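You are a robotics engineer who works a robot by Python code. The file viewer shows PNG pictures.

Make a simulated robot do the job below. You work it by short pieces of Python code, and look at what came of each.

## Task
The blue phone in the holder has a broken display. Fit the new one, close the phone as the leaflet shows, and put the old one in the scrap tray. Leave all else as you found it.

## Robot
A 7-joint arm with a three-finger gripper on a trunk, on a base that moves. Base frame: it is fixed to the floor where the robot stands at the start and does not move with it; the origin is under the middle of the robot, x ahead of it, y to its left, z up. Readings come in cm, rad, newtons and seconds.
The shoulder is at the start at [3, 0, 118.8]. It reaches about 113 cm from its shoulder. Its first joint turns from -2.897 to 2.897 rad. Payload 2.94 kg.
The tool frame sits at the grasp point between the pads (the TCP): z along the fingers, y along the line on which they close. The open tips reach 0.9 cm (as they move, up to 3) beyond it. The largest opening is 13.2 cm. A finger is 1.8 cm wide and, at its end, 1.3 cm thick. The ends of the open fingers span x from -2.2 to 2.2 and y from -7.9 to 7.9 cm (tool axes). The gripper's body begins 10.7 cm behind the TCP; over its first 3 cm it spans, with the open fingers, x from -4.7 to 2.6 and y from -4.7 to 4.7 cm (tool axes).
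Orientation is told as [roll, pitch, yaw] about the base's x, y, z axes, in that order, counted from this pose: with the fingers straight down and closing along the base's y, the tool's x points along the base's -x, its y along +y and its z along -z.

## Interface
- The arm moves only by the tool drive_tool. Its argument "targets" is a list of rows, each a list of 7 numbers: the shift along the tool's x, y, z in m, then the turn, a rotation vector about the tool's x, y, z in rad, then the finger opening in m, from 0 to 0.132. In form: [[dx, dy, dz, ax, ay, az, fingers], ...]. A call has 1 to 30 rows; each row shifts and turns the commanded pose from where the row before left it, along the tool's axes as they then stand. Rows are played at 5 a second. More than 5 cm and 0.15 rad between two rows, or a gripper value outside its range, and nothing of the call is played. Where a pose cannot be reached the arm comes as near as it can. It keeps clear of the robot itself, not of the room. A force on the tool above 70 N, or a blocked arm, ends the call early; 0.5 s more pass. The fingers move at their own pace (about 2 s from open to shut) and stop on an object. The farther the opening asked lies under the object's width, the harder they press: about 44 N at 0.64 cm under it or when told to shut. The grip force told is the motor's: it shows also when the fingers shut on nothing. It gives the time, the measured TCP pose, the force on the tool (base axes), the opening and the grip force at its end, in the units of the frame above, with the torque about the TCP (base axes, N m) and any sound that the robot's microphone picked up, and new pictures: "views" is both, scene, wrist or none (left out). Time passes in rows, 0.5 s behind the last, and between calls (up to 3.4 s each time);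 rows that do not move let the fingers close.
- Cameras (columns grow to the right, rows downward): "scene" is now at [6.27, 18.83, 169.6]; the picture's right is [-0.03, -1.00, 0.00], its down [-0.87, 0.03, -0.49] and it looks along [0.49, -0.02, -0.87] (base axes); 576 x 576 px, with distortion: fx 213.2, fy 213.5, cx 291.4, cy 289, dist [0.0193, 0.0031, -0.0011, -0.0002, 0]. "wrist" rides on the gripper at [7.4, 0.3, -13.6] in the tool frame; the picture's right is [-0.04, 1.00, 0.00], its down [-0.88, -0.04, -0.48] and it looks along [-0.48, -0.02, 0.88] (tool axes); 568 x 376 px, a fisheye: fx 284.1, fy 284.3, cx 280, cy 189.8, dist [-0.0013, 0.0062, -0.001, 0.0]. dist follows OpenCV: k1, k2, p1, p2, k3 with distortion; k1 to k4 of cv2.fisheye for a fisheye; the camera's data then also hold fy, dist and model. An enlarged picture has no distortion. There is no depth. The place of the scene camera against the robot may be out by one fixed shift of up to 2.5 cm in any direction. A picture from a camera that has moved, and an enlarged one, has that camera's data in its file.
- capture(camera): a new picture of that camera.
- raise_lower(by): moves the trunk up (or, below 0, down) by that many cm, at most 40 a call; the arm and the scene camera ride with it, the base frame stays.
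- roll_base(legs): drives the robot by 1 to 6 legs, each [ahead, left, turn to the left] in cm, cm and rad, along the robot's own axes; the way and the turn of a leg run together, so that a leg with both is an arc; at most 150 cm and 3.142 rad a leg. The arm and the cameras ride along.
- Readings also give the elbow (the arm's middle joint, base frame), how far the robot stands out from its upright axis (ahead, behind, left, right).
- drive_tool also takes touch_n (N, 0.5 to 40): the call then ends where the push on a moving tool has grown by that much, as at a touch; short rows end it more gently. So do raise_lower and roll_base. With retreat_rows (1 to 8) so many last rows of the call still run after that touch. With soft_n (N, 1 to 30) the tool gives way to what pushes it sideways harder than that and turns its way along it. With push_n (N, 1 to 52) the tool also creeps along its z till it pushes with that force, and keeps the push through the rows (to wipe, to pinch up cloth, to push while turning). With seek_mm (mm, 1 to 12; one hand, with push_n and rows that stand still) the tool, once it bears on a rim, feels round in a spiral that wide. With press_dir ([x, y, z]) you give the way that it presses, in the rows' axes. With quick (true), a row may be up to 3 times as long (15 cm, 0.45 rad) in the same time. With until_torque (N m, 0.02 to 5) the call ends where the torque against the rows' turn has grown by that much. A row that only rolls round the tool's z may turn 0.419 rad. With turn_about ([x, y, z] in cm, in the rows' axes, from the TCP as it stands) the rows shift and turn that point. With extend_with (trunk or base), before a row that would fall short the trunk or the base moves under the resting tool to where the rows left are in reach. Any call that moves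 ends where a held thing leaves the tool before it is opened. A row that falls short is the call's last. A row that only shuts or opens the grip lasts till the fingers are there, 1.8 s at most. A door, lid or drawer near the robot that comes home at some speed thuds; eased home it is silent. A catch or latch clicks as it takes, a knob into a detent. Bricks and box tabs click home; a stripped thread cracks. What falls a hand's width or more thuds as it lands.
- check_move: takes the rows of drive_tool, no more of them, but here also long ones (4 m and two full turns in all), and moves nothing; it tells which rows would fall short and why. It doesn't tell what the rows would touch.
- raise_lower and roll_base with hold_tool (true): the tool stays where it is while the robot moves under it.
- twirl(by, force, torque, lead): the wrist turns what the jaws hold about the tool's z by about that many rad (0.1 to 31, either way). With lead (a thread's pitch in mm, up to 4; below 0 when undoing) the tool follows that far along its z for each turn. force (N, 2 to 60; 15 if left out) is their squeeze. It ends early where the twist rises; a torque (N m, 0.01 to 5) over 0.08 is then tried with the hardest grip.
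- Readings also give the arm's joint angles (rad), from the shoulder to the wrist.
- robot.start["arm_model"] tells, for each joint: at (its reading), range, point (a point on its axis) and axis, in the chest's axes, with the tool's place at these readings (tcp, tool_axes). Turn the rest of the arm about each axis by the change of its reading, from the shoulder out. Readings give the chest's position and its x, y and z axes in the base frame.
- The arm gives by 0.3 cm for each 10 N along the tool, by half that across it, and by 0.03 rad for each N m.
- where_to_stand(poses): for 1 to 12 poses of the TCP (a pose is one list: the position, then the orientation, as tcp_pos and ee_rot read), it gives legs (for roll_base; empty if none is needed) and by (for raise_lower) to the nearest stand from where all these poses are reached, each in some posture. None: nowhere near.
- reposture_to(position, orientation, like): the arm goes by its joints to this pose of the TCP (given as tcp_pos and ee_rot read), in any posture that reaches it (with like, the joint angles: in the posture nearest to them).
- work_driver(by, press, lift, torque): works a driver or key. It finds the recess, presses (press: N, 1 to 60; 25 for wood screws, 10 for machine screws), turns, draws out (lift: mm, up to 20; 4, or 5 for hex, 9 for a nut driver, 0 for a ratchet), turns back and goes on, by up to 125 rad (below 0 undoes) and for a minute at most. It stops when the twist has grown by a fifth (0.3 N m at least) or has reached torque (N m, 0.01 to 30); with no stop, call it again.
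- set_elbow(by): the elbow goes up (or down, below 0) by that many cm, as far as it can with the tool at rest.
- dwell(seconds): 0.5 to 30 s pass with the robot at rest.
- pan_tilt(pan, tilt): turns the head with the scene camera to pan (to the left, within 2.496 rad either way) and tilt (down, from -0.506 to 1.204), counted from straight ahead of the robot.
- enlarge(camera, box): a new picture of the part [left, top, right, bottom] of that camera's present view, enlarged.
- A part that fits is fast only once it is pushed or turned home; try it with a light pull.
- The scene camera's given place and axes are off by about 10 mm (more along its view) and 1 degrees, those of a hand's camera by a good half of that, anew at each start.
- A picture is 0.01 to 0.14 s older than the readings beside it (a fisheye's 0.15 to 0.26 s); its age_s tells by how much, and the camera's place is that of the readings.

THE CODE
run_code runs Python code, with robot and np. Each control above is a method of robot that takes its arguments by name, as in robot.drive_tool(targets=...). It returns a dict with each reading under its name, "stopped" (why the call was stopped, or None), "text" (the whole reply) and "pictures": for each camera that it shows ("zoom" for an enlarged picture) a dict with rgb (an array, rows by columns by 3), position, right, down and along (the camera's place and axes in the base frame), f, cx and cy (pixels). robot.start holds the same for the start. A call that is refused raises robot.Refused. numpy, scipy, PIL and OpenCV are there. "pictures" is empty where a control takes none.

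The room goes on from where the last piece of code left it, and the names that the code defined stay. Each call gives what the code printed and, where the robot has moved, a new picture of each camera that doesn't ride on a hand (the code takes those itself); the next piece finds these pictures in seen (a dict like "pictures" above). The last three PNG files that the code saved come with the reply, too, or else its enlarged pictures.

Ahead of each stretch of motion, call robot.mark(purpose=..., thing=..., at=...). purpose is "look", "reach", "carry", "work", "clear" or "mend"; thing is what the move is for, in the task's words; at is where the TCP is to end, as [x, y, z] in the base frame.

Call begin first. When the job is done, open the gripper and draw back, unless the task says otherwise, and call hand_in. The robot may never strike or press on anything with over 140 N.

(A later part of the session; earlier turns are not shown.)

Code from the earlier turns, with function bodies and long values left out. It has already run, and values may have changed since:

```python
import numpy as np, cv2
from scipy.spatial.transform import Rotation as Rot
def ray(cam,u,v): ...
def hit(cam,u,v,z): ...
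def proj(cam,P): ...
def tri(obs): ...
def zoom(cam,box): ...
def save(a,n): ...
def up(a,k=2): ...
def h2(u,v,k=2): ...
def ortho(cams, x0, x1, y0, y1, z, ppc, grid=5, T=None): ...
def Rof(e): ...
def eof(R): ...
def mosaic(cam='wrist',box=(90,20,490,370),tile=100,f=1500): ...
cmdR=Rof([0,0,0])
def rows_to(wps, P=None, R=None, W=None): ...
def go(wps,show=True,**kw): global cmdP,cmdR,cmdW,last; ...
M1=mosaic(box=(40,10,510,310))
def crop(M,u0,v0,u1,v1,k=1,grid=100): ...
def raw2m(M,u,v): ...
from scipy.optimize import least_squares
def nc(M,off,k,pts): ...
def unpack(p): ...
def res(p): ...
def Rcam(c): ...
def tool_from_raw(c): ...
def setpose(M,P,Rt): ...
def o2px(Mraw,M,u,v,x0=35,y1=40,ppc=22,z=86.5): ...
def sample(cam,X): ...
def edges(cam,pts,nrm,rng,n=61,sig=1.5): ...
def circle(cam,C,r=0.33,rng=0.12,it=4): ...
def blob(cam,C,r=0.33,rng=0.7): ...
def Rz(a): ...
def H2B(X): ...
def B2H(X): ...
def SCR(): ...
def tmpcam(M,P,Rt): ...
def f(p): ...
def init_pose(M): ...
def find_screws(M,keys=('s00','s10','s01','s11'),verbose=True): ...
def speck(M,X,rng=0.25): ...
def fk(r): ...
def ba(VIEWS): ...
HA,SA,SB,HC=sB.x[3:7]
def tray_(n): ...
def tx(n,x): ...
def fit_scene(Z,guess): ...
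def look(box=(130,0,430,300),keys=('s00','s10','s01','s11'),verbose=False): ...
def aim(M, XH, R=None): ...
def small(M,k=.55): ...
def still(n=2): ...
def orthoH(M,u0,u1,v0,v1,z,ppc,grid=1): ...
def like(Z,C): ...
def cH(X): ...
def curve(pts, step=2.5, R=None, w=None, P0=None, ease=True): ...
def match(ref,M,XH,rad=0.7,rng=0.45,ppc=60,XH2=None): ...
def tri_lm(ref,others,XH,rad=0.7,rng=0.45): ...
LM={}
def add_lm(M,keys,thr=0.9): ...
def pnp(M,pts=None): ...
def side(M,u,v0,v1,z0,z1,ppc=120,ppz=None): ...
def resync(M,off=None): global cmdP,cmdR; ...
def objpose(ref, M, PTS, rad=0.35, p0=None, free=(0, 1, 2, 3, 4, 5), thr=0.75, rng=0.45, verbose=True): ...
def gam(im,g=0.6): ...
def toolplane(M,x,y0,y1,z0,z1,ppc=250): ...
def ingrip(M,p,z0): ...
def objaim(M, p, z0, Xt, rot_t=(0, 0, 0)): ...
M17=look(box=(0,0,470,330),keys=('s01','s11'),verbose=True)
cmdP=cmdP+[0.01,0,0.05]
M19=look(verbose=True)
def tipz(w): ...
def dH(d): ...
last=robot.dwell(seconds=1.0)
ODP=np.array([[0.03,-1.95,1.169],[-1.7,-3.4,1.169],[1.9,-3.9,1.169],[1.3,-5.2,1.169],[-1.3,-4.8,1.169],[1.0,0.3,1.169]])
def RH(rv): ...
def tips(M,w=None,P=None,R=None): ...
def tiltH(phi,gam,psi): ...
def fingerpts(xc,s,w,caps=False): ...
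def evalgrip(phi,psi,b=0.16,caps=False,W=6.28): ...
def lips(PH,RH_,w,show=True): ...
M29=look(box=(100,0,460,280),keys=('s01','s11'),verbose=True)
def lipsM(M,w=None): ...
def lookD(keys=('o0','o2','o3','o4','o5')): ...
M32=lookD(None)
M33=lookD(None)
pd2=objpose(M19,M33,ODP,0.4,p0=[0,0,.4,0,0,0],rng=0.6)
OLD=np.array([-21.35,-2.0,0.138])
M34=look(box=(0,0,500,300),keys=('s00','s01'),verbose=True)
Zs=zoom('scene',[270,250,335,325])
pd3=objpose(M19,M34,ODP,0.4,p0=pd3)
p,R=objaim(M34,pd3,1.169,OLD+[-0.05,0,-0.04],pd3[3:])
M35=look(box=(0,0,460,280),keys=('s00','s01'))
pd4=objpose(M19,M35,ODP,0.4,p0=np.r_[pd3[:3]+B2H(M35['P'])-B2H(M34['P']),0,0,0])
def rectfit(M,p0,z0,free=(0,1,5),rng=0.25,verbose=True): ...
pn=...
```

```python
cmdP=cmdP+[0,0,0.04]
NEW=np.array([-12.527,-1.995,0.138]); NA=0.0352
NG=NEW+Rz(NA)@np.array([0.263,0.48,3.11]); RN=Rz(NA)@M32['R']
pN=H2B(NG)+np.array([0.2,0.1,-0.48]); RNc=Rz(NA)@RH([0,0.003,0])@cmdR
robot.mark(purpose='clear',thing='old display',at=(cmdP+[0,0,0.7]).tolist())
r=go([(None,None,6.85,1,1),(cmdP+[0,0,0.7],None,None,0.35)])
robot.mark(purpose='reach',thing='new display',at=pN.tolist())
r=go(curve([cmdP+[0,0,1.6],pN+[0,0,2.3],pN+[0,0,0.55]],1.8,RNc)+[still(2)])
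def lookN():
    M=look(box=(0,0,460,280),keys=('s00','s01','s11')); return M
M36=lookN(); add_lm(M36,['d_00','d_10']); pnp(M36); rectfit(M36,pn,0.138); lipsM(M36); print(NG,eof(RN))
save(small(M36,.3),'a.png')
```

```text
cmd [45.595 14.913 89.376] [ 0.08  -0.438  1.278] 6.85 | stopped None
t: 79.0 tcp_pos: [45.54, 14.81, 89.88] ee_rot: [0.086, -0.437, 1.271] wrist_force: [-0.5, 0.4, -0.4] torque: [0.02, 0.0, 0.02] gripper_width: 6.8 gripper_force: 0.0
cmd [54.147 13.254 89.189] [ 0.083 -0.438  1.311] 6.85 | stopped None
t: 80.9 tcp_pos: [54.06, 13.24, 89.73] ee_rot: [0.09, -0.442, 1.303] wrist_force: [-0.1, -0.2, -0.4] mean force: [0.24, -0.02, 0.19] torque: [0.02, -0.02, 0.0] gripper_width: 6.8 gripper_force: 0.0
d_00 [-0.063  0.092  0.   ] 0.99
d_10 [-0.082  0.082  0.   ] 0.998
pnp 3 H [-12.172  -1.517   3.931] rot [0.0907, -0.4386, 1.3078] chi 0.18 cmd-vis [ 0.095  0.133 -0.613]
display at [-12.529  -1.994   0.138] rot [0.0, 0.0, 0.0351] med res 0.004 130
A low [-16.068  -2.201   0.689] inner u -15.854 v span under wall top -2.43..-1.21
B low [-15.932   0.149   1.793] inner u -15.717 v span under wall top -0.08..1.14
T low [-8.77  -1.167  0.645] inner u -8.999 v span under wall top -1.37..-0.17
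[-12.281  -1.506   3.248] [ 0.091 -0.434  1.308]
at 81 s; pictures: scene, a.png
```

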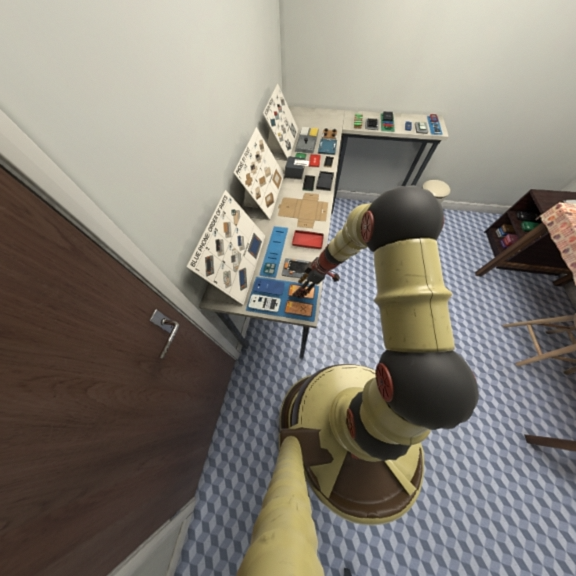

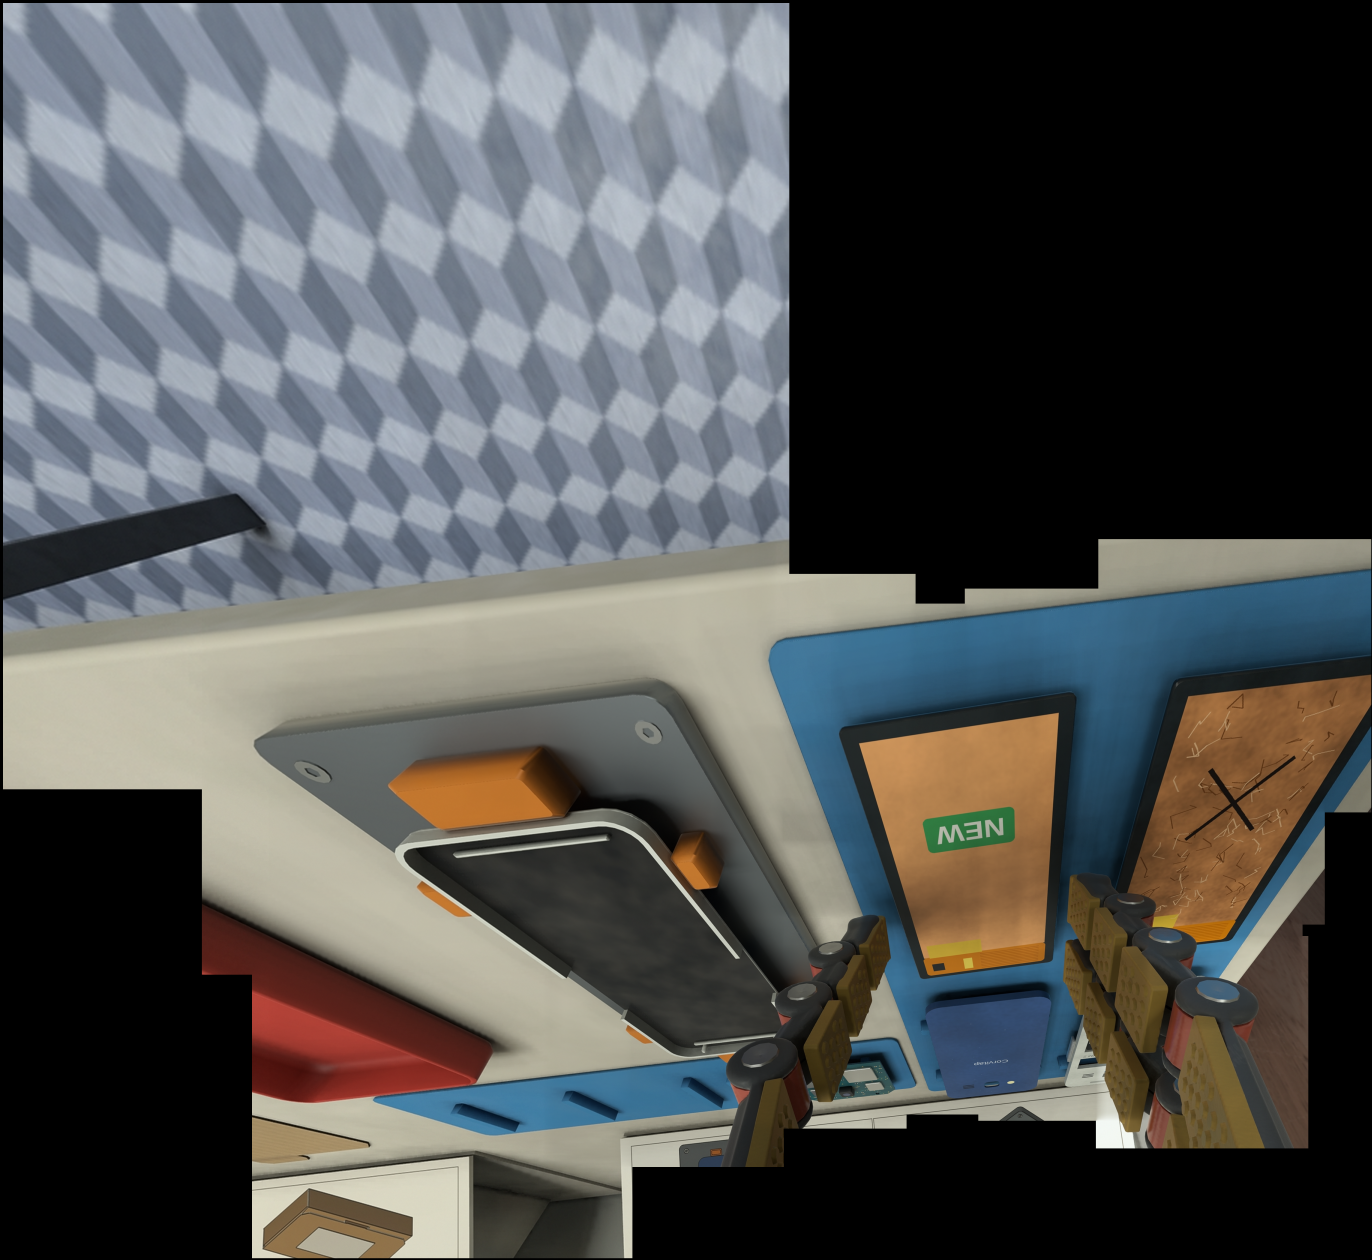

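```python
def n2H(X): return np.array(X,float)@Rz(NA).T+NEW
NDP=n2H([[-2.705,-5.535,0],[2.705,-5.535,0],[-1.1,-2.2,0],[0,-2.2,0],[1.1,-2.2,0],[0.78,5.15,0],[2.16,5.15,0],[-2.5,4.4,0],[-2.5,5.5,0]])
def lookN():
    M=look(box=(30,0,430,280),keys=('s00',)); add_lm(M,['d_00','d_10']); pnp(M); find_screws(M,('s00','s10'),False); add_lm(M,['n_y','n_k'],0.8); pnp(M); return M
LM['n_y']=(NDP[5],M17,0.45); LM['n_k']=(NDP[6],M17,0.45)
find_screws(M36,('s00','s10')); add_lm(M36,['n_y','n_k'],0.8); pnp(M36)
p,R=aim(M36,NG,RN); R=cmdR
r=go([(p+[0,0,0.35],R,None,0.2),(p,None,6.55,0.18),still(3)],touch_n=4)
M37=lookN(); lipsM(M37,6.25); print(Rz(-NA)@(B2H(M37['P'])-NEW))
save(gam(orthoH(M37,-19,-6,-9,5,0.138,80),.8),'a.png')
```

```text
s00 [-4.374 -8.254  0.   ] 0.293 0.0022 True
s10 [ 4.4   -8.244  0.   ] 0.294 0.0024 True
n_y [-0.003  0.014  0.   ] 0.987
n_k [-0.002  0.015  0.   ] 0.993
pnp 6 H [-12.162  -1.507   3.929] rot [0.0926, -0.4367, 1.3068] chi 0.51 cmd-vis [ 0.083  0.125 -0.611]
cmd [54.031 13.279 88.508] [ 0.083 -0.438  1.311] 6.55 | stopped None
t: 82.5 tcp_pos: [54.0, 13.3, 89.06] ee_rot: [0.091, -0.44, 1.304] wrist_force: [-0.8, 0.5, -0.1] mean force: [0.16, -0.06, 0.3] torque: [-0.01, 0.0, -0.01] gripper_width: 6.49 gripper_force: 0.2
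d_00 [0.05 0.1  0.  ] 0.994
d_10 [0.014 0.086 0.   ] 0.997
pnp 3 H [-12.304  -1.481   3.212] rot [0.0894, -0.4362, 1.3071] chi 0.21 cmd-vis [ 0.1    0.096 -0.575]
n_y [-0.003 -0.007  0.   ] 0.986
n_k [-0.002 -0.009  0.   ] 0.99
pnp 6 H [-12.301  -1.485   3.217] rot [0.0905, -0.4367, 1.3073] chi 0.31 cmd-vis [ 0.099  0.101 -0.58 ]
A low [-15.928  -2.153  -0.101] inner u -15.713 v span under wall top -2.38..-1.15
B low [-15.79    0.199   0.999] inner u -15.575 v span under wall top -0.03..1.20
T low [-9.177 -1.112 -0.101] inner u -9.406 v span under wall top -1.31..-0.11
[0.244 0.502 3.079]
at 83 s; pictures: scene, a.png
```

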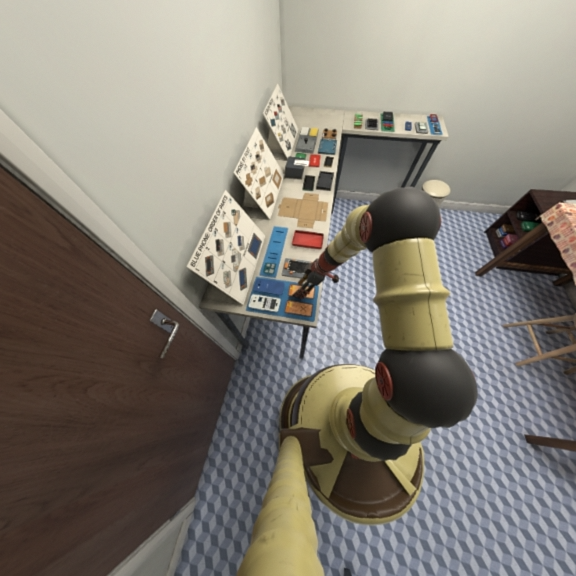

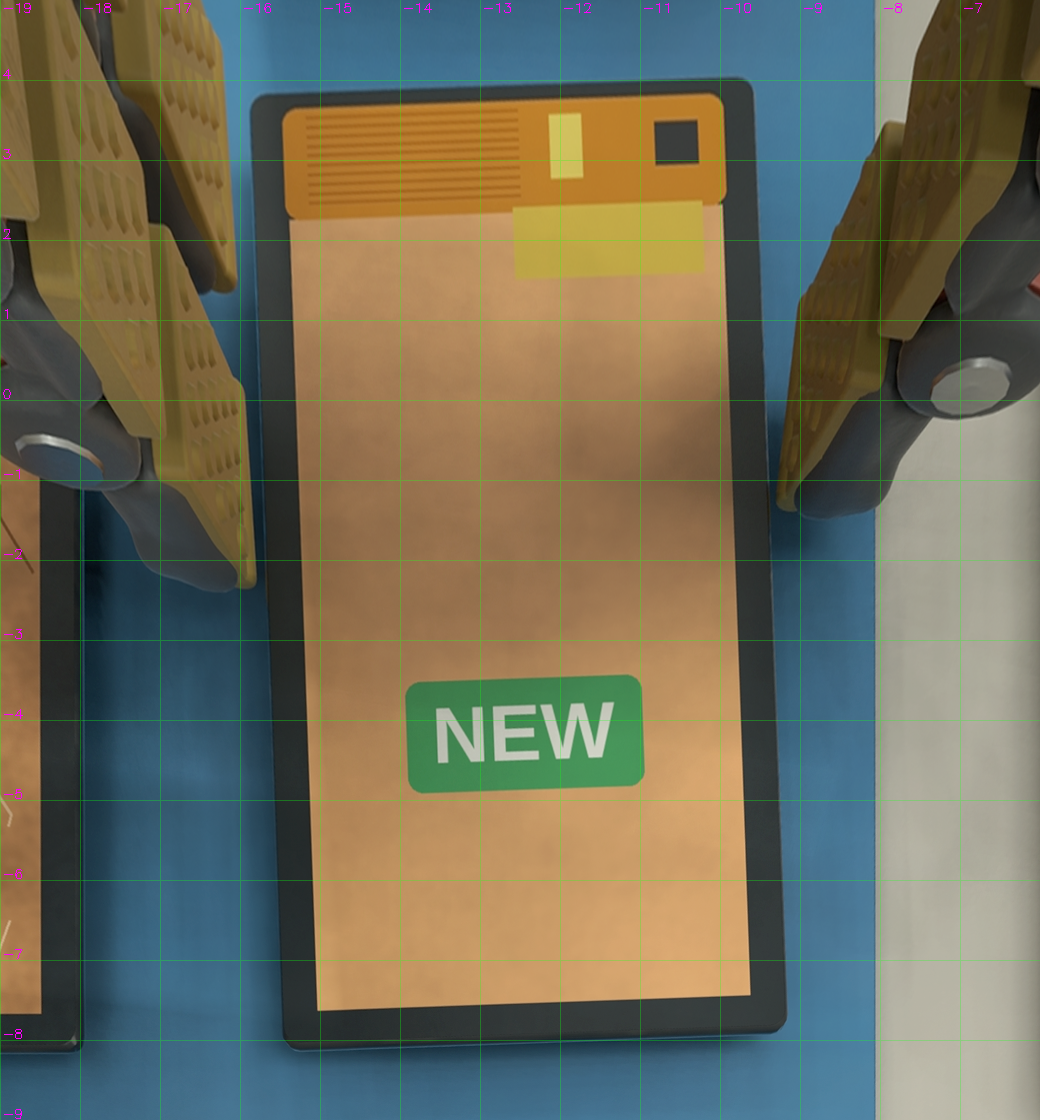

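```python
r=go([(cmdP+[0,0,0.02],None,6.07,1,1),still(3)])
M38=look(box=(30,0,430,280),keys=('s00','s10'))
def ndpose(M,p0,**kw):
    # pose of the new display: centre (H) and rotation, by matching against view M37
    c0=np.array([0,0,0.138]); Rr=Rot.from_rotvec(p0[3:])*Rot.from_euler('z',-NA); q0=np.r_[np.array(p0[:3])-c0-Rr.apply(NEW-c0),Rr.as_rotvec()]
    q=objpose(M37,M,NDP,0.33,p0=q0,verbose=False,**kw); Rr=Rot.from_rotvec(q[3:])
    p=np.r_[Rr.apply(NEW-c0)+c0+q[:3],(Rr*Rot.from_euler('z',NA)).as_rotvec()]; print('new display',p[:3],np.round(p[3:],4).tolist()); return p
pn1=ndpose(M38,np.r_[NEW,0,0,NA]); ingrip(M38,pn1,0)
save(gam(orthoH(M38,-19,-6,-9,5,0.138,80),.8),'a.png')
```

```text
cmd [54.031 13.279 88.528] [ 0.083 -0.438  1.311] 6.07 | stopped None
t: 84.1 tcp_pos: [53.93, 13.26, 88.89] ee_rot: [0.091, -0.439, 1.304] wrist_force: [-0.6, 0.6, 0.3] mean force: [-0.42, -0.16, -0.03] torque: [-0.04, -0.01, 0.03] gripper_width: 6.31 gripper_force: 11.1
pnp 2 H [-12.4    -1.513   3.192] rot [0.0917, -0.4351, 1.3062] chi 0.01 cmd-vis [ 0.201  0.108 -0.535]
pnp 2 H [-12.4    -1.513   3.192] rot [0.0917, -0.4351, 1.3062] chi 0.01 cmd-vis [ 0.201  0.108 -0.535]
new display [-12.634  -2.008   0.184] [0.0002, 0.0012, 0.0407]
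in grip [ 1.729 -0.027  2.522] [-0.4387, -0.0671, 0.0786]
at 84 s; pictures: scene, a.png
```

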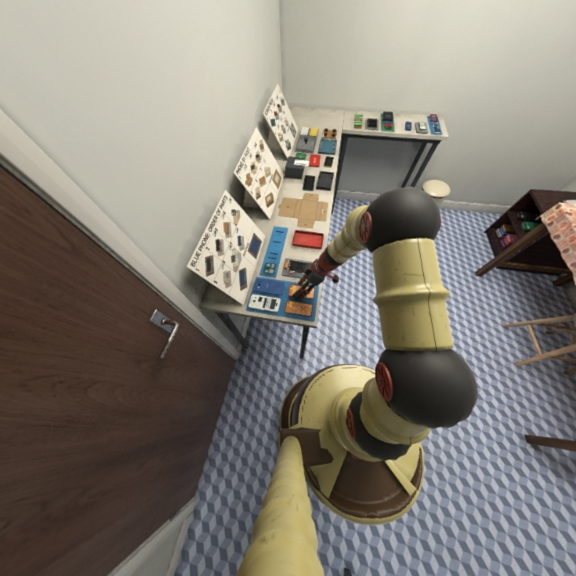

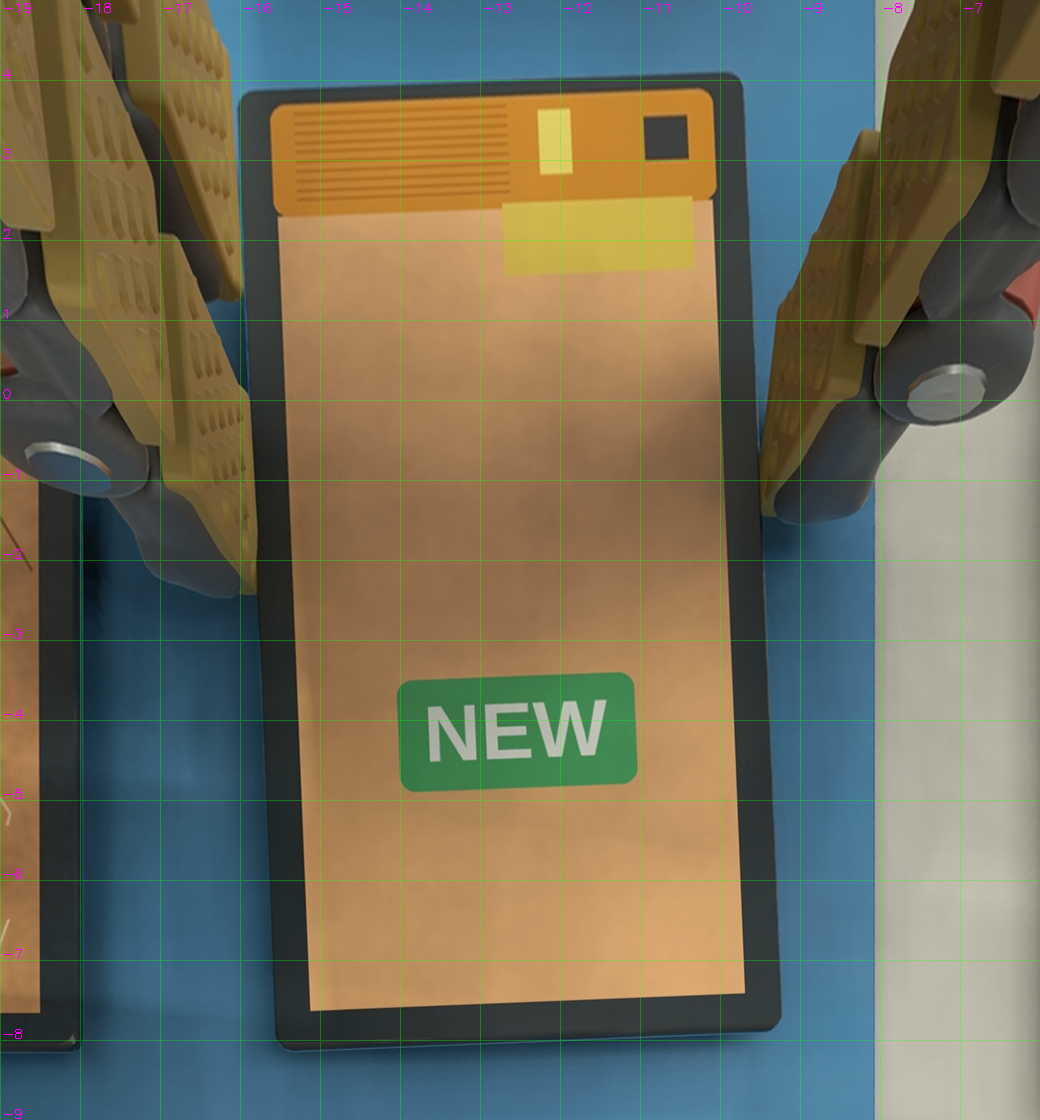

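```python
p,R=objaim(M38,pn1,0,[0,0,1.169+0.85])
robot.mark(purpose='carry',thing='new display into the shell',at=(p-[0,0,.7]).tolist())
r=go(curve([cmdP+dH([0,0,4.2]),p+dH([0,0,2.5]),p],1.7,R)+[still(3)])
M39=lookD(None); lipsM(M39); pn2=ndpose(M39,np.r_[0,0,2.0,0,0,0]); ingrip(M39,pn2,0); rectfit(M39,np.r_[pn2[:2],0,pn2[3:]],pn2[2])
save(small(M39,.45),'a.png')
```

```text
cmd [66.823 12.663 90.363] [ 0.082 -0.438  1.271] 6.07 | stopped None
t: 87.2 tcp_pos: [66.57, 12.54, 90.65] ee_rot: [0.09, -0.438, 1.269] wrist_force: [1.0, 0.2, -0.9] mean force: [0.29, 0.2, -0.69] torque: [0.01, -0.01, 0.01] gripper_width: 6.31 gripper_force: 11.3
pnp 2 H [0.172 0.356 4.842] rot [0.0906, -0.4347, 1.2713] chi 0.01 cmd-vis [ 0.304  0.219 -0.35 ]
pnp 2 H [0.172 0.356 4.843] rot [0.0906, -0.4347, 1.2713] chi 0.01 cmd-vis [ 0.304  0.219 -0.35 ]
A low [-3.507 -0.189  1.534] inner u -3.295 v span under wall top -0.42..0.82
B low [-3.284  2.159  2.629] inner u -3.072 v span under wall top 1.92..3.16
T low [3.336 0.606 1.526] inner u 3.106 v span under wall top 0.41..1.61
new display [-0.078 -0.131  1.836] [0.0003, 0.0004, 0.0056]
in grip [ 1.727 -0.026  2.521] [-0.4381, -0.067, 0.0787]
display at [-0.079 -0.135  1.836] rot [0.0003, 0.0004, 0.0059] med res 0.0027 130
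at 87 s; pictures: scene, a.png
```

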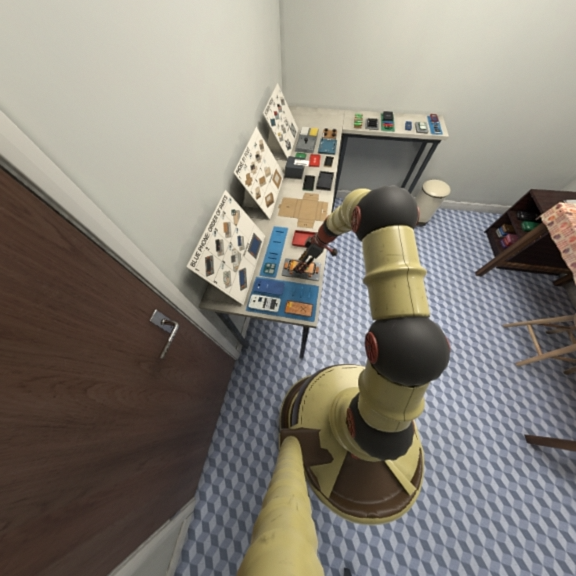

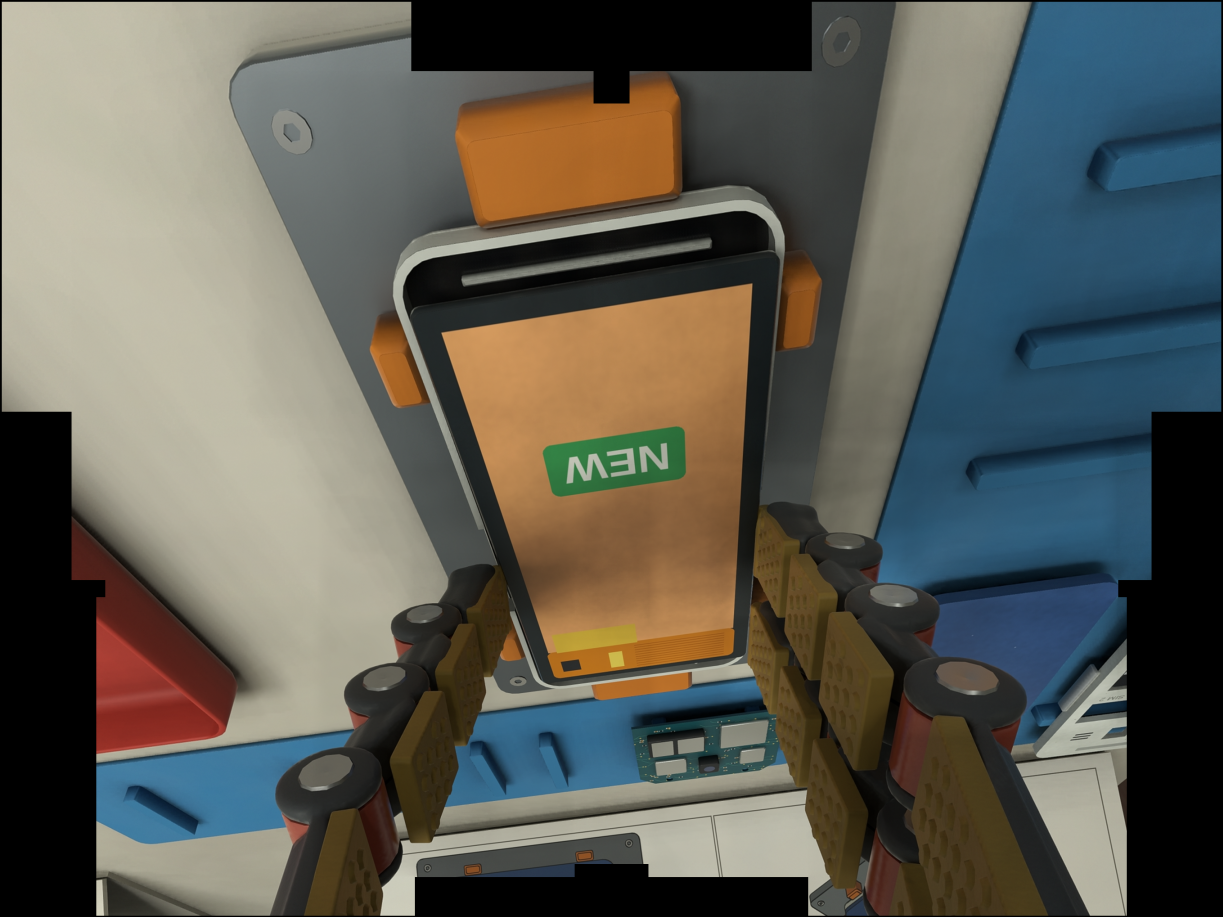

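```python
def find_screws(M,keys=('s00','s10','s01','s11'),verbose=True):
    M.setdefault('ft',{})
    for k in keys:
        best=None
        for X in (blob(M,H2B(SCR()[k]),r=0.29,rng=0.5)[0],H2B(SCR()[k])):
            C,r,e=circle(M,X,r=0.29,rng=0.08)
            if best is None or e+abs(r-0.293)<best[2]+abs(best[1]-0.293): best=(C,r,e)
        C,r,e=best; ok=abs(r-0.292)<0.012 and e<0.007
        if verbose: print(k,B2H(C),round(r,3),round(e,4),ok)
        if ok: M['ft'][k]=proj(M,C)[0]
LM['r_l']=(tri_lm(M19,[M29],[-2.1,-6.09,1.17],0.18,0.2),M29,0.18); LM['r_r']=(tri_lm(M19,[M29],[2.1,-6.09,1.17],0.18,0.2),M29,0.18)
LM['w_r2']=(np.array([3.28,-0.6,1.46]),M29,0.16)
find_screws(M39,('s00','s10','s11')); add_lm(M39,['r_l','r_r','w_r2']); pnp(M39); pn2=ndpose(M39,pn2)
r=go([(cmdP+dH([-pn2[0]*0.7,-pn2[1]*0.7,-0.06]),RH([0,0,-0.004])@cmdR,None,0.07),still(3)])
M40=lookD(None); add_lm(M40,['r_l','r_r']); pnp(M40); pn3=ndpose(M40,np.r_[0,0,1.78,0,0,0])
```

```text
[-2.109 -6.09   1.13 ] [0.001 0.001] [0.933]
[ 2.104 -6.091  1.124] [0.001 0.001] [0.94]
s00 [-4.361 -8.258  0.   ] 0.294 0.0039 True
s10 [ 4.374 -8.254  0.   ] 0.29 0.0022 True
s11 [4.374 8.254 0.   ] 0.294 0.0019 True
r_l [ 0.016 -0.015  0.   ] 0.969
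r_r [ 0.006 -0.016  0.   ] 0.967
w_r2 [-0.003 -0.021  0.   ] 0.733
pnp 5 H [0.168 0.358 4.854] rot [0.0904, -0.4336, 1.271] chi 0.64 cmd-vis [ 0.308  0.217 -0.361]
new display [-0.081 -0.132  1.848] [-0.0007, 0.0001, 0.0052]
cmd [66.898 12.742 90.303] [ 0.082 -0.438  1.267] 6.07 | stopped None
t: 88.3 tcp_pos: [66.79, 12.66, 90.68] ee_rot: [0.09, -0.436, 1.259] wrist_force: [0.2, 0.2, 0.3] mean force: [-0.05, 0.18, -0.37] torque: [0.0, -0.02, -0.01] gripper_width: 6.31 gripper_force: 10.9
pnp 2 H [0.23  0.561 4.818] rot [0.091, -0.4317, 1.2614] chi 0.01 cmd-vis [ 0.28   0.109 -0.386]
pnp 3 H [0.229 0.56  4.808] rot [0.0902, -0.4325, 1.2619] chi 0.02 cmd-vis [ 0.282  0.11  -0.375]
r_l [ 0.009 -0.01   0.   ] 0.963
r_r [ 0.002 -0.011  0.   ] 0.971
pnp 5 H [0.226 0.561 4.807] rot [0.0896, -0.4323, 1.2621] chi 0.67 cmd-vis [ 0.285  0.108 -0.374]
new display [-0.026  0.069  1.802] [-0.002, -0.0005, -0.0042]
at 88 s; pictures: scene, 958_zoom.png, 959_zoom.png, 960_zoom.png
```

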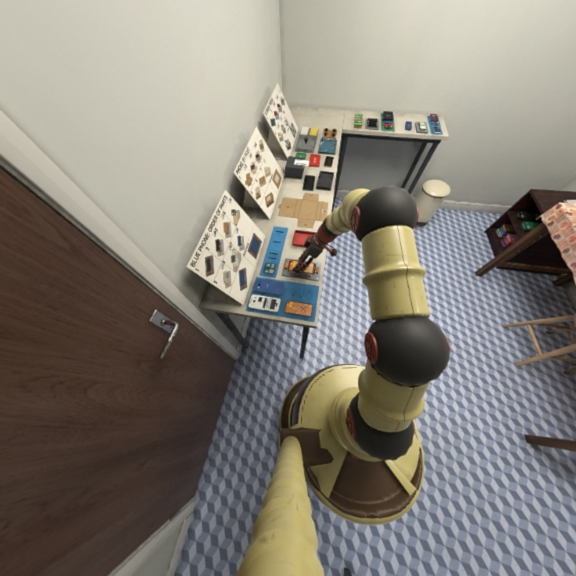

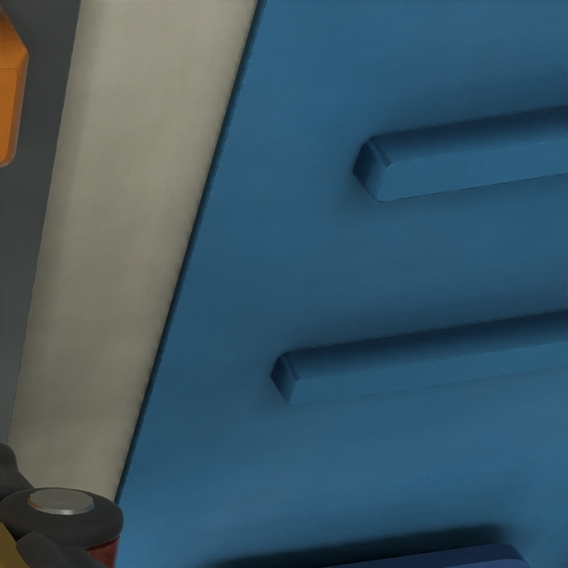

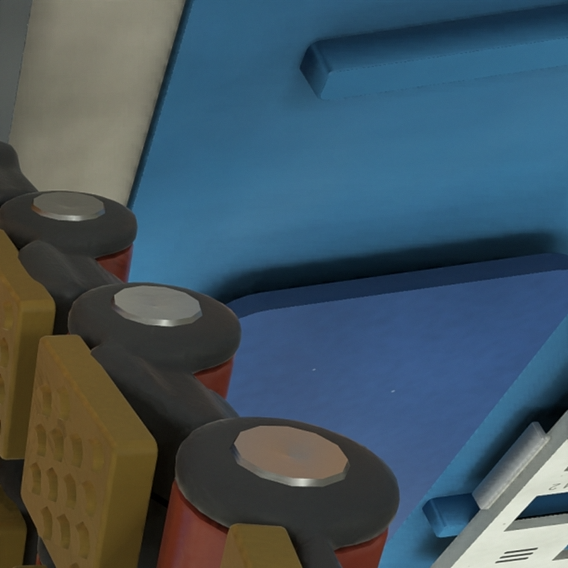

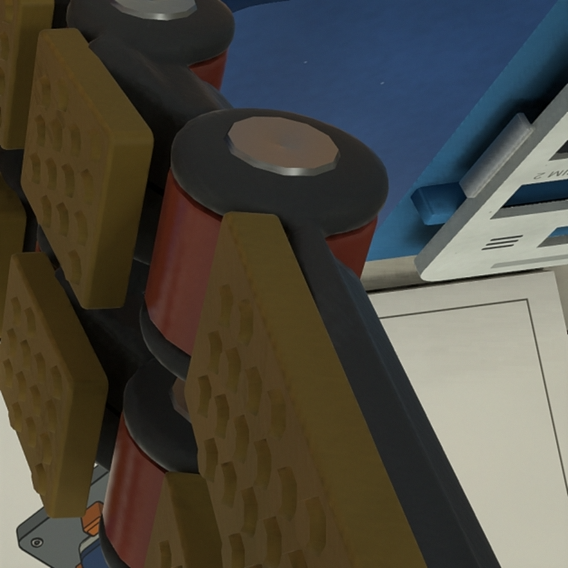

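```python
def lookDN(z):
    M=lookD(None); add_lm(M,['r_l','r_r']); pnp(M); p=ndpose(M,np.r_[0,0,z,0,0,0]); print(last['joint angles']); save(gam(orthoH(M,-4.5,4.5,-7.5,7.5,p[2],80,0),.7),'a.png'); return M,p
print(M39['r']['joint angles'],M40['r']['joint angles'])
r=go([(cmdP+dH([0.015,-0.04,-0.12]),None,None,0.05),still(3)],touch_n=4)
M41,pn4=lookDN(1.68)
```

```text
[-0.014, 0.506, 0.611, 1.347, 0.688, 0.745, -1.805] [-0.017, 0.506, 0.611, 1.347, 0.688, 0.74, -1.794]
cmd [66.904 12.7   90.183] [ 0.082 -0.438  1.267] 6.07 | stopped None
t: 89.7 tcp_pos: [66.67, 12.68, 90.52] ee_rot: [0.09, -0.436, 1.259] wrist_force: [-0.5, 0.3, -0.9] mean force: [-0.14, -0.05, -0.34] torque: [0.03, 0.03, 0.03] gripper_width: 6.31 gripper_force: 10.3
pnp 3 H [0.41  0.468 4.724] rot [0.1026, -0.4336, 1.2577] chi 0.36 cmd-vis [ 0.129  0.195 -0.411]
pnp 2 H [0.351 0.469 4.709] rot [0.0908, -0.4324, 1.262] chi 0.01 cmd-vis [ 0.187  0.182 -0.396]
r_l [ 0.008 -0.008  0.   ] 0.963
r_r [ 0.001 -0.01   0.   ] 0.969
pnp 4 H [0.35  0.47  4.723] rot [0.0914, -0.4313, 1.2614] chi 0.22 cmd-vis [ 0.188  0.181 -0.41 ]
new display [ 0.093 -0.024  1.718] [-0.0027, 0.0012, -0.004]
[-0.016, 0.51, 0.609, 1.344, 0.688, 0.742, -1.796]
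at 90 s; pictures: scene, a.png
```

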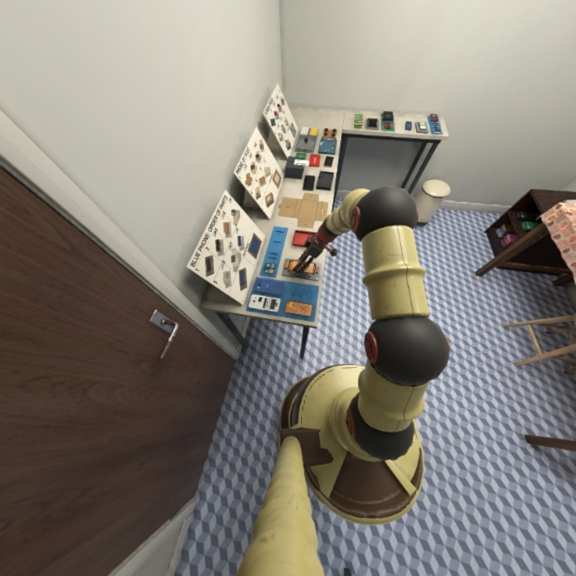

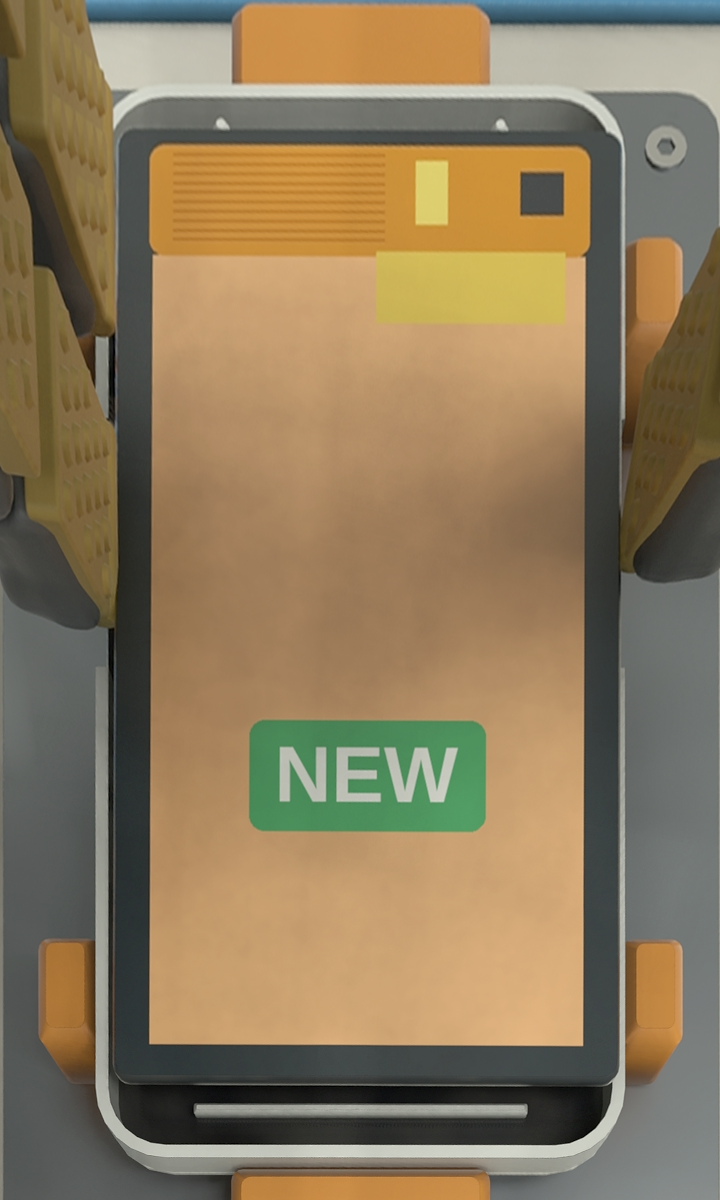

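```python
r=go([(cmdP+dH([-0.065,0.0,-0.04]),RH([0,0,0.0015])@cmdR,None,0.1),(cmdP+dH([-0.065,0.0,-0.16]),None,None,0.06),still(4)],touch_n=4)
M42,pn5=lookDN(1.57); ingrip(M42,pn5,0)
```

```text
cmd [66.841 12.713 90.023] [ 0.082 -0.438  1.269] 6.07 | stopped None
t: 91.3 tcp_pos: [66.67, 12.64, 90.35] ee_rot: [0.09, -0.436, 1.259] wrist_force: [-0.1, -0.5, -0.3] mean force: [-0.22, -0.02, -0.55] torque: [-0.05, -0.02, 0.02] gripper_width: 6.31 gripper_force: 11.3
pnp 2 H [0.248 0.442 4.521] rot [0.0905, -0.4322, 1.2621] chi 0.01 cmd-vis [ 0.23   0.2   -0.368]
pnp 3 H [0.255 0.442 4.523] rot [0.092, -0.4324, 1.2615] chi 0.05 cmd-vis [ 0.223  0.202 -0.37 ]
r_l [ 0.01  -0.006  0.   ] 0.97
r_r [ 0.004 -0.01   0.   ] 0.964
pnp 5 H [0.251 0.443 4.522] rot [0.0911, -0.4322, 1.2618] chi 0.63 cmd-vis [ 0.227  0.2   -0.369]
new display [-0.005 -0.049  1.517] [-0.0017, 0.0008, -0.0038]
[-0.016, 0.51, 0.613, 1.346, 0.689, 0.738, -1.799]
in grip [ 1.727 -0.026  2.521] [-0.4377, -0.0672, 0.0789]
at 91 s; pictures: scene, a.png
```

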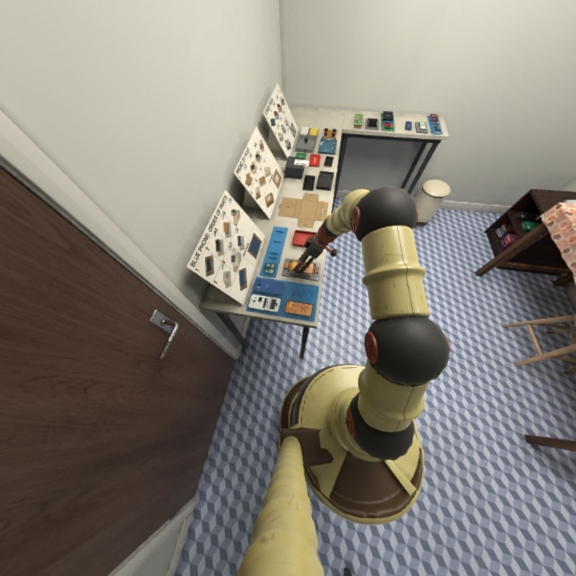

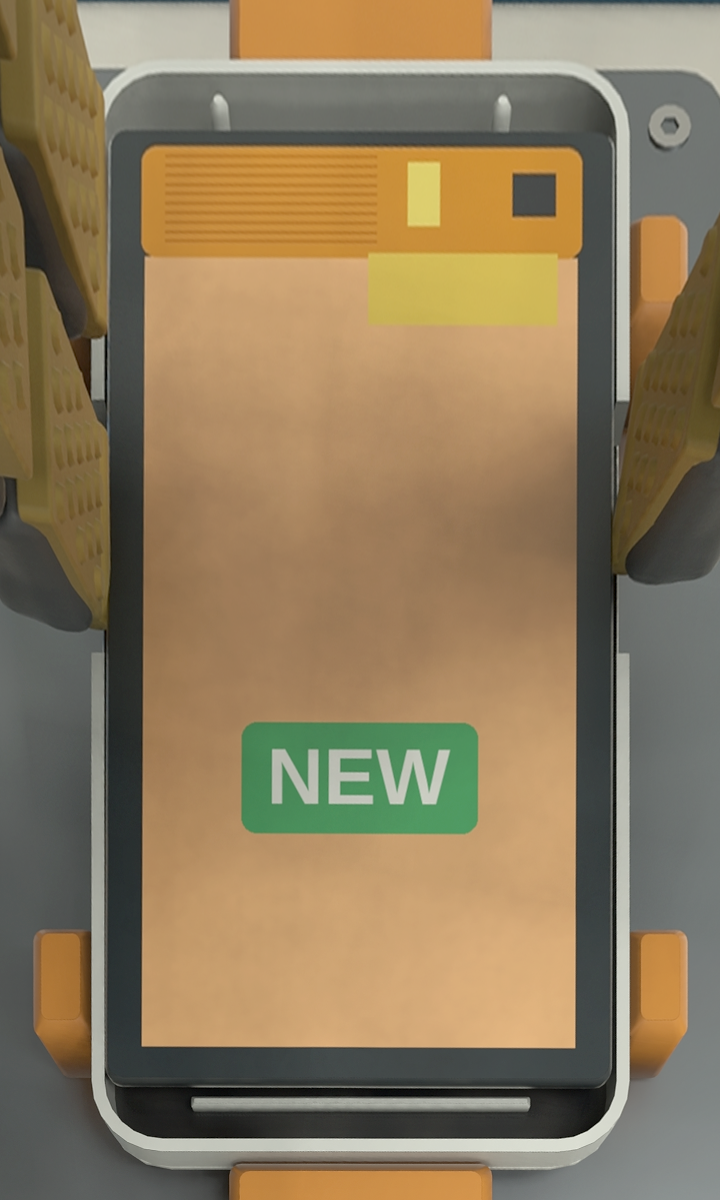

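```python
r=go([(cmdP+dH([0,0.02,-0.2]),None,None,0.07),still(4)],touch_n=5)
M43,pn6=lookDN(1.33); ingrip(M43,pn6,0); lipsM(M43)
```

```text
cmd [66.845 12.732 89.823] [ 0.082 -0.438  1.269] 6.07 | stopped None
t: 92.9 tcp_pos: [66.65, 12.68, 90.21] ee_rot: [0.09, -0.436, 1.259] wrist_force: [0.1, 0.4, -0.5] mean force: [0.6, 0.11, -0.15] torque: [0.0, 0.0, 0.02] gripper_width: 6.31 gripper_force: 11.2
pnp 2 H [0.214 0.501 4.361] rot [0.0909, -0.4326, 1.2626] chi 0.01 cmd-vis [ 0.255  0.156 -0.408]
pnp 3 H [0.219 0.501 4.365] rot [0.0921, -0.4325, 1.2621] chi 0.04 cmd-vis [ 0.25   0.156 -0.413]
r_l [ 0.01  -0.004  0.   ] 0.98
r_r [ 0.005 -0.01   0.   ] 0.967
pnp 5 H [0.215 0.502 4.364] rot [0.0911, -0.4323, 1.2623] chi 0.62 cmd-vis [ 0.254  0.155 -0.411]
new display [-0.04   0.011  1.358] [-0.0023, 0.0007, -0.0031]
[-0.017, 0.511, 0.614, 1.344, 0.693, 0.737, -1.801]
in grip [ 1.727 -0.026  2.521] [-0.4384, -0.0673, 0.0789]
A low [-3.471 -0.018  1.059] inner u -3.259 v span under wall top -0.25..1.00
B low [-3.227  2.331  2.149] inner u -3.015 v span under wall top 2.09..3.34
T low [3.379 0.717 1.044] inner u 3.149 v span under wall top 0.53..1.73
at 93 s; pictures: scene, a.png
```

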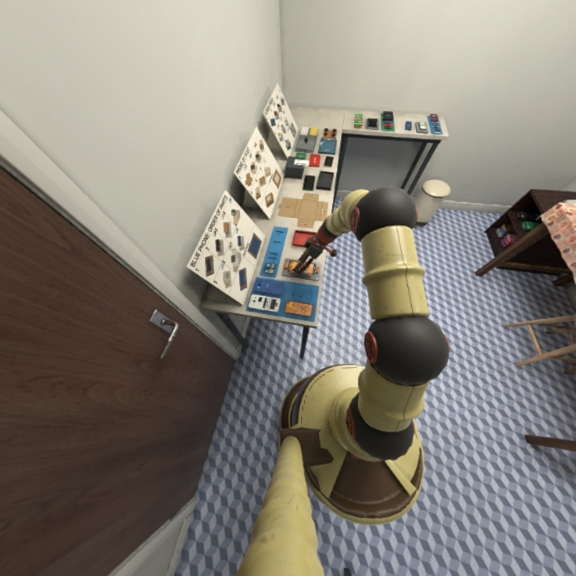

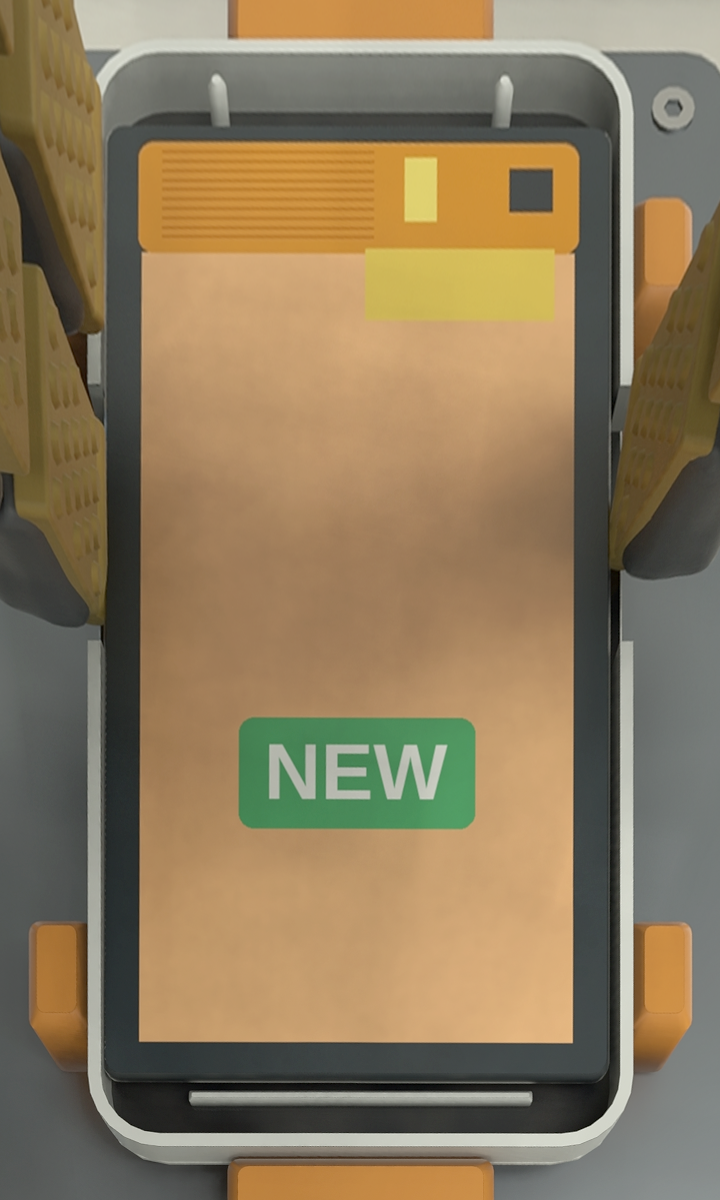

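```python
robot.mark(purpose='clear',thing='new display',at=(cmdP+[0,0,0.8]).tolist())
r=go([(None,None,6.9,1,1),(cmdP+[0,0,0.8],None,None,0.3),still(2)])
M44,pn7=lookDN(1.17); rectfit(M44,np.r_[pn7[:2],0,0,0,pn7[5]],1.169)
Zs=zoom('scene',[284,248,318,282]); save(gam(up(Zs,2),.7),'b.png')
```

```text
cmd [66.845 12.732 90.623] [ 0.082 -0.438  1.269] 6.9 | stopped None
t: 94.7 tcp_pos: [66.67, 12.66, 91.01] ee_rot: [0.09, -0.436, 1.259] wrist_force: [-0.5, -1.1, 0.2] mean force: [-0.01, -0.27, -0.05] torque: [-0.02, 0.0, 0.01] gripper_width: 6.91 gripper_force: 0.1
pnp 3 H [0.175 0.469 5.167] rot [0.0932, -0.4308, 1.2608] chi 0.07 cmd-vis [ 0.3    0.179 -0.415]
pnp 3 H [0.177 0.469 5.168] rot [0.0935, -0.4308, 1.2607] chi 0.08 cmd-vis [ 0.298  0.179 -0.415]
r_l [0.008 0.007 0.   ] 0.978
r_r [0.008 0.    0.   ] 0.988
pnp 5 H [0.171 0.47  5.165] rot [0.0924, -0.4307, 1.261] chi 0.53 cmd-vis [ 0.303  0.177 -0.413]
new display [-0.046 -0.007  1.172] [0.0, 0.0026, -0.0004]
[-0.017, 0.499, 0.609, 1.351, 0.682, 0.745, -1.789]
display at [-0.049 -0.009  1.169] rot [0.0, 0.0, -0.0004] med res 0.0037 130
at 95 s; pictures: scene, a.png, b.png
```

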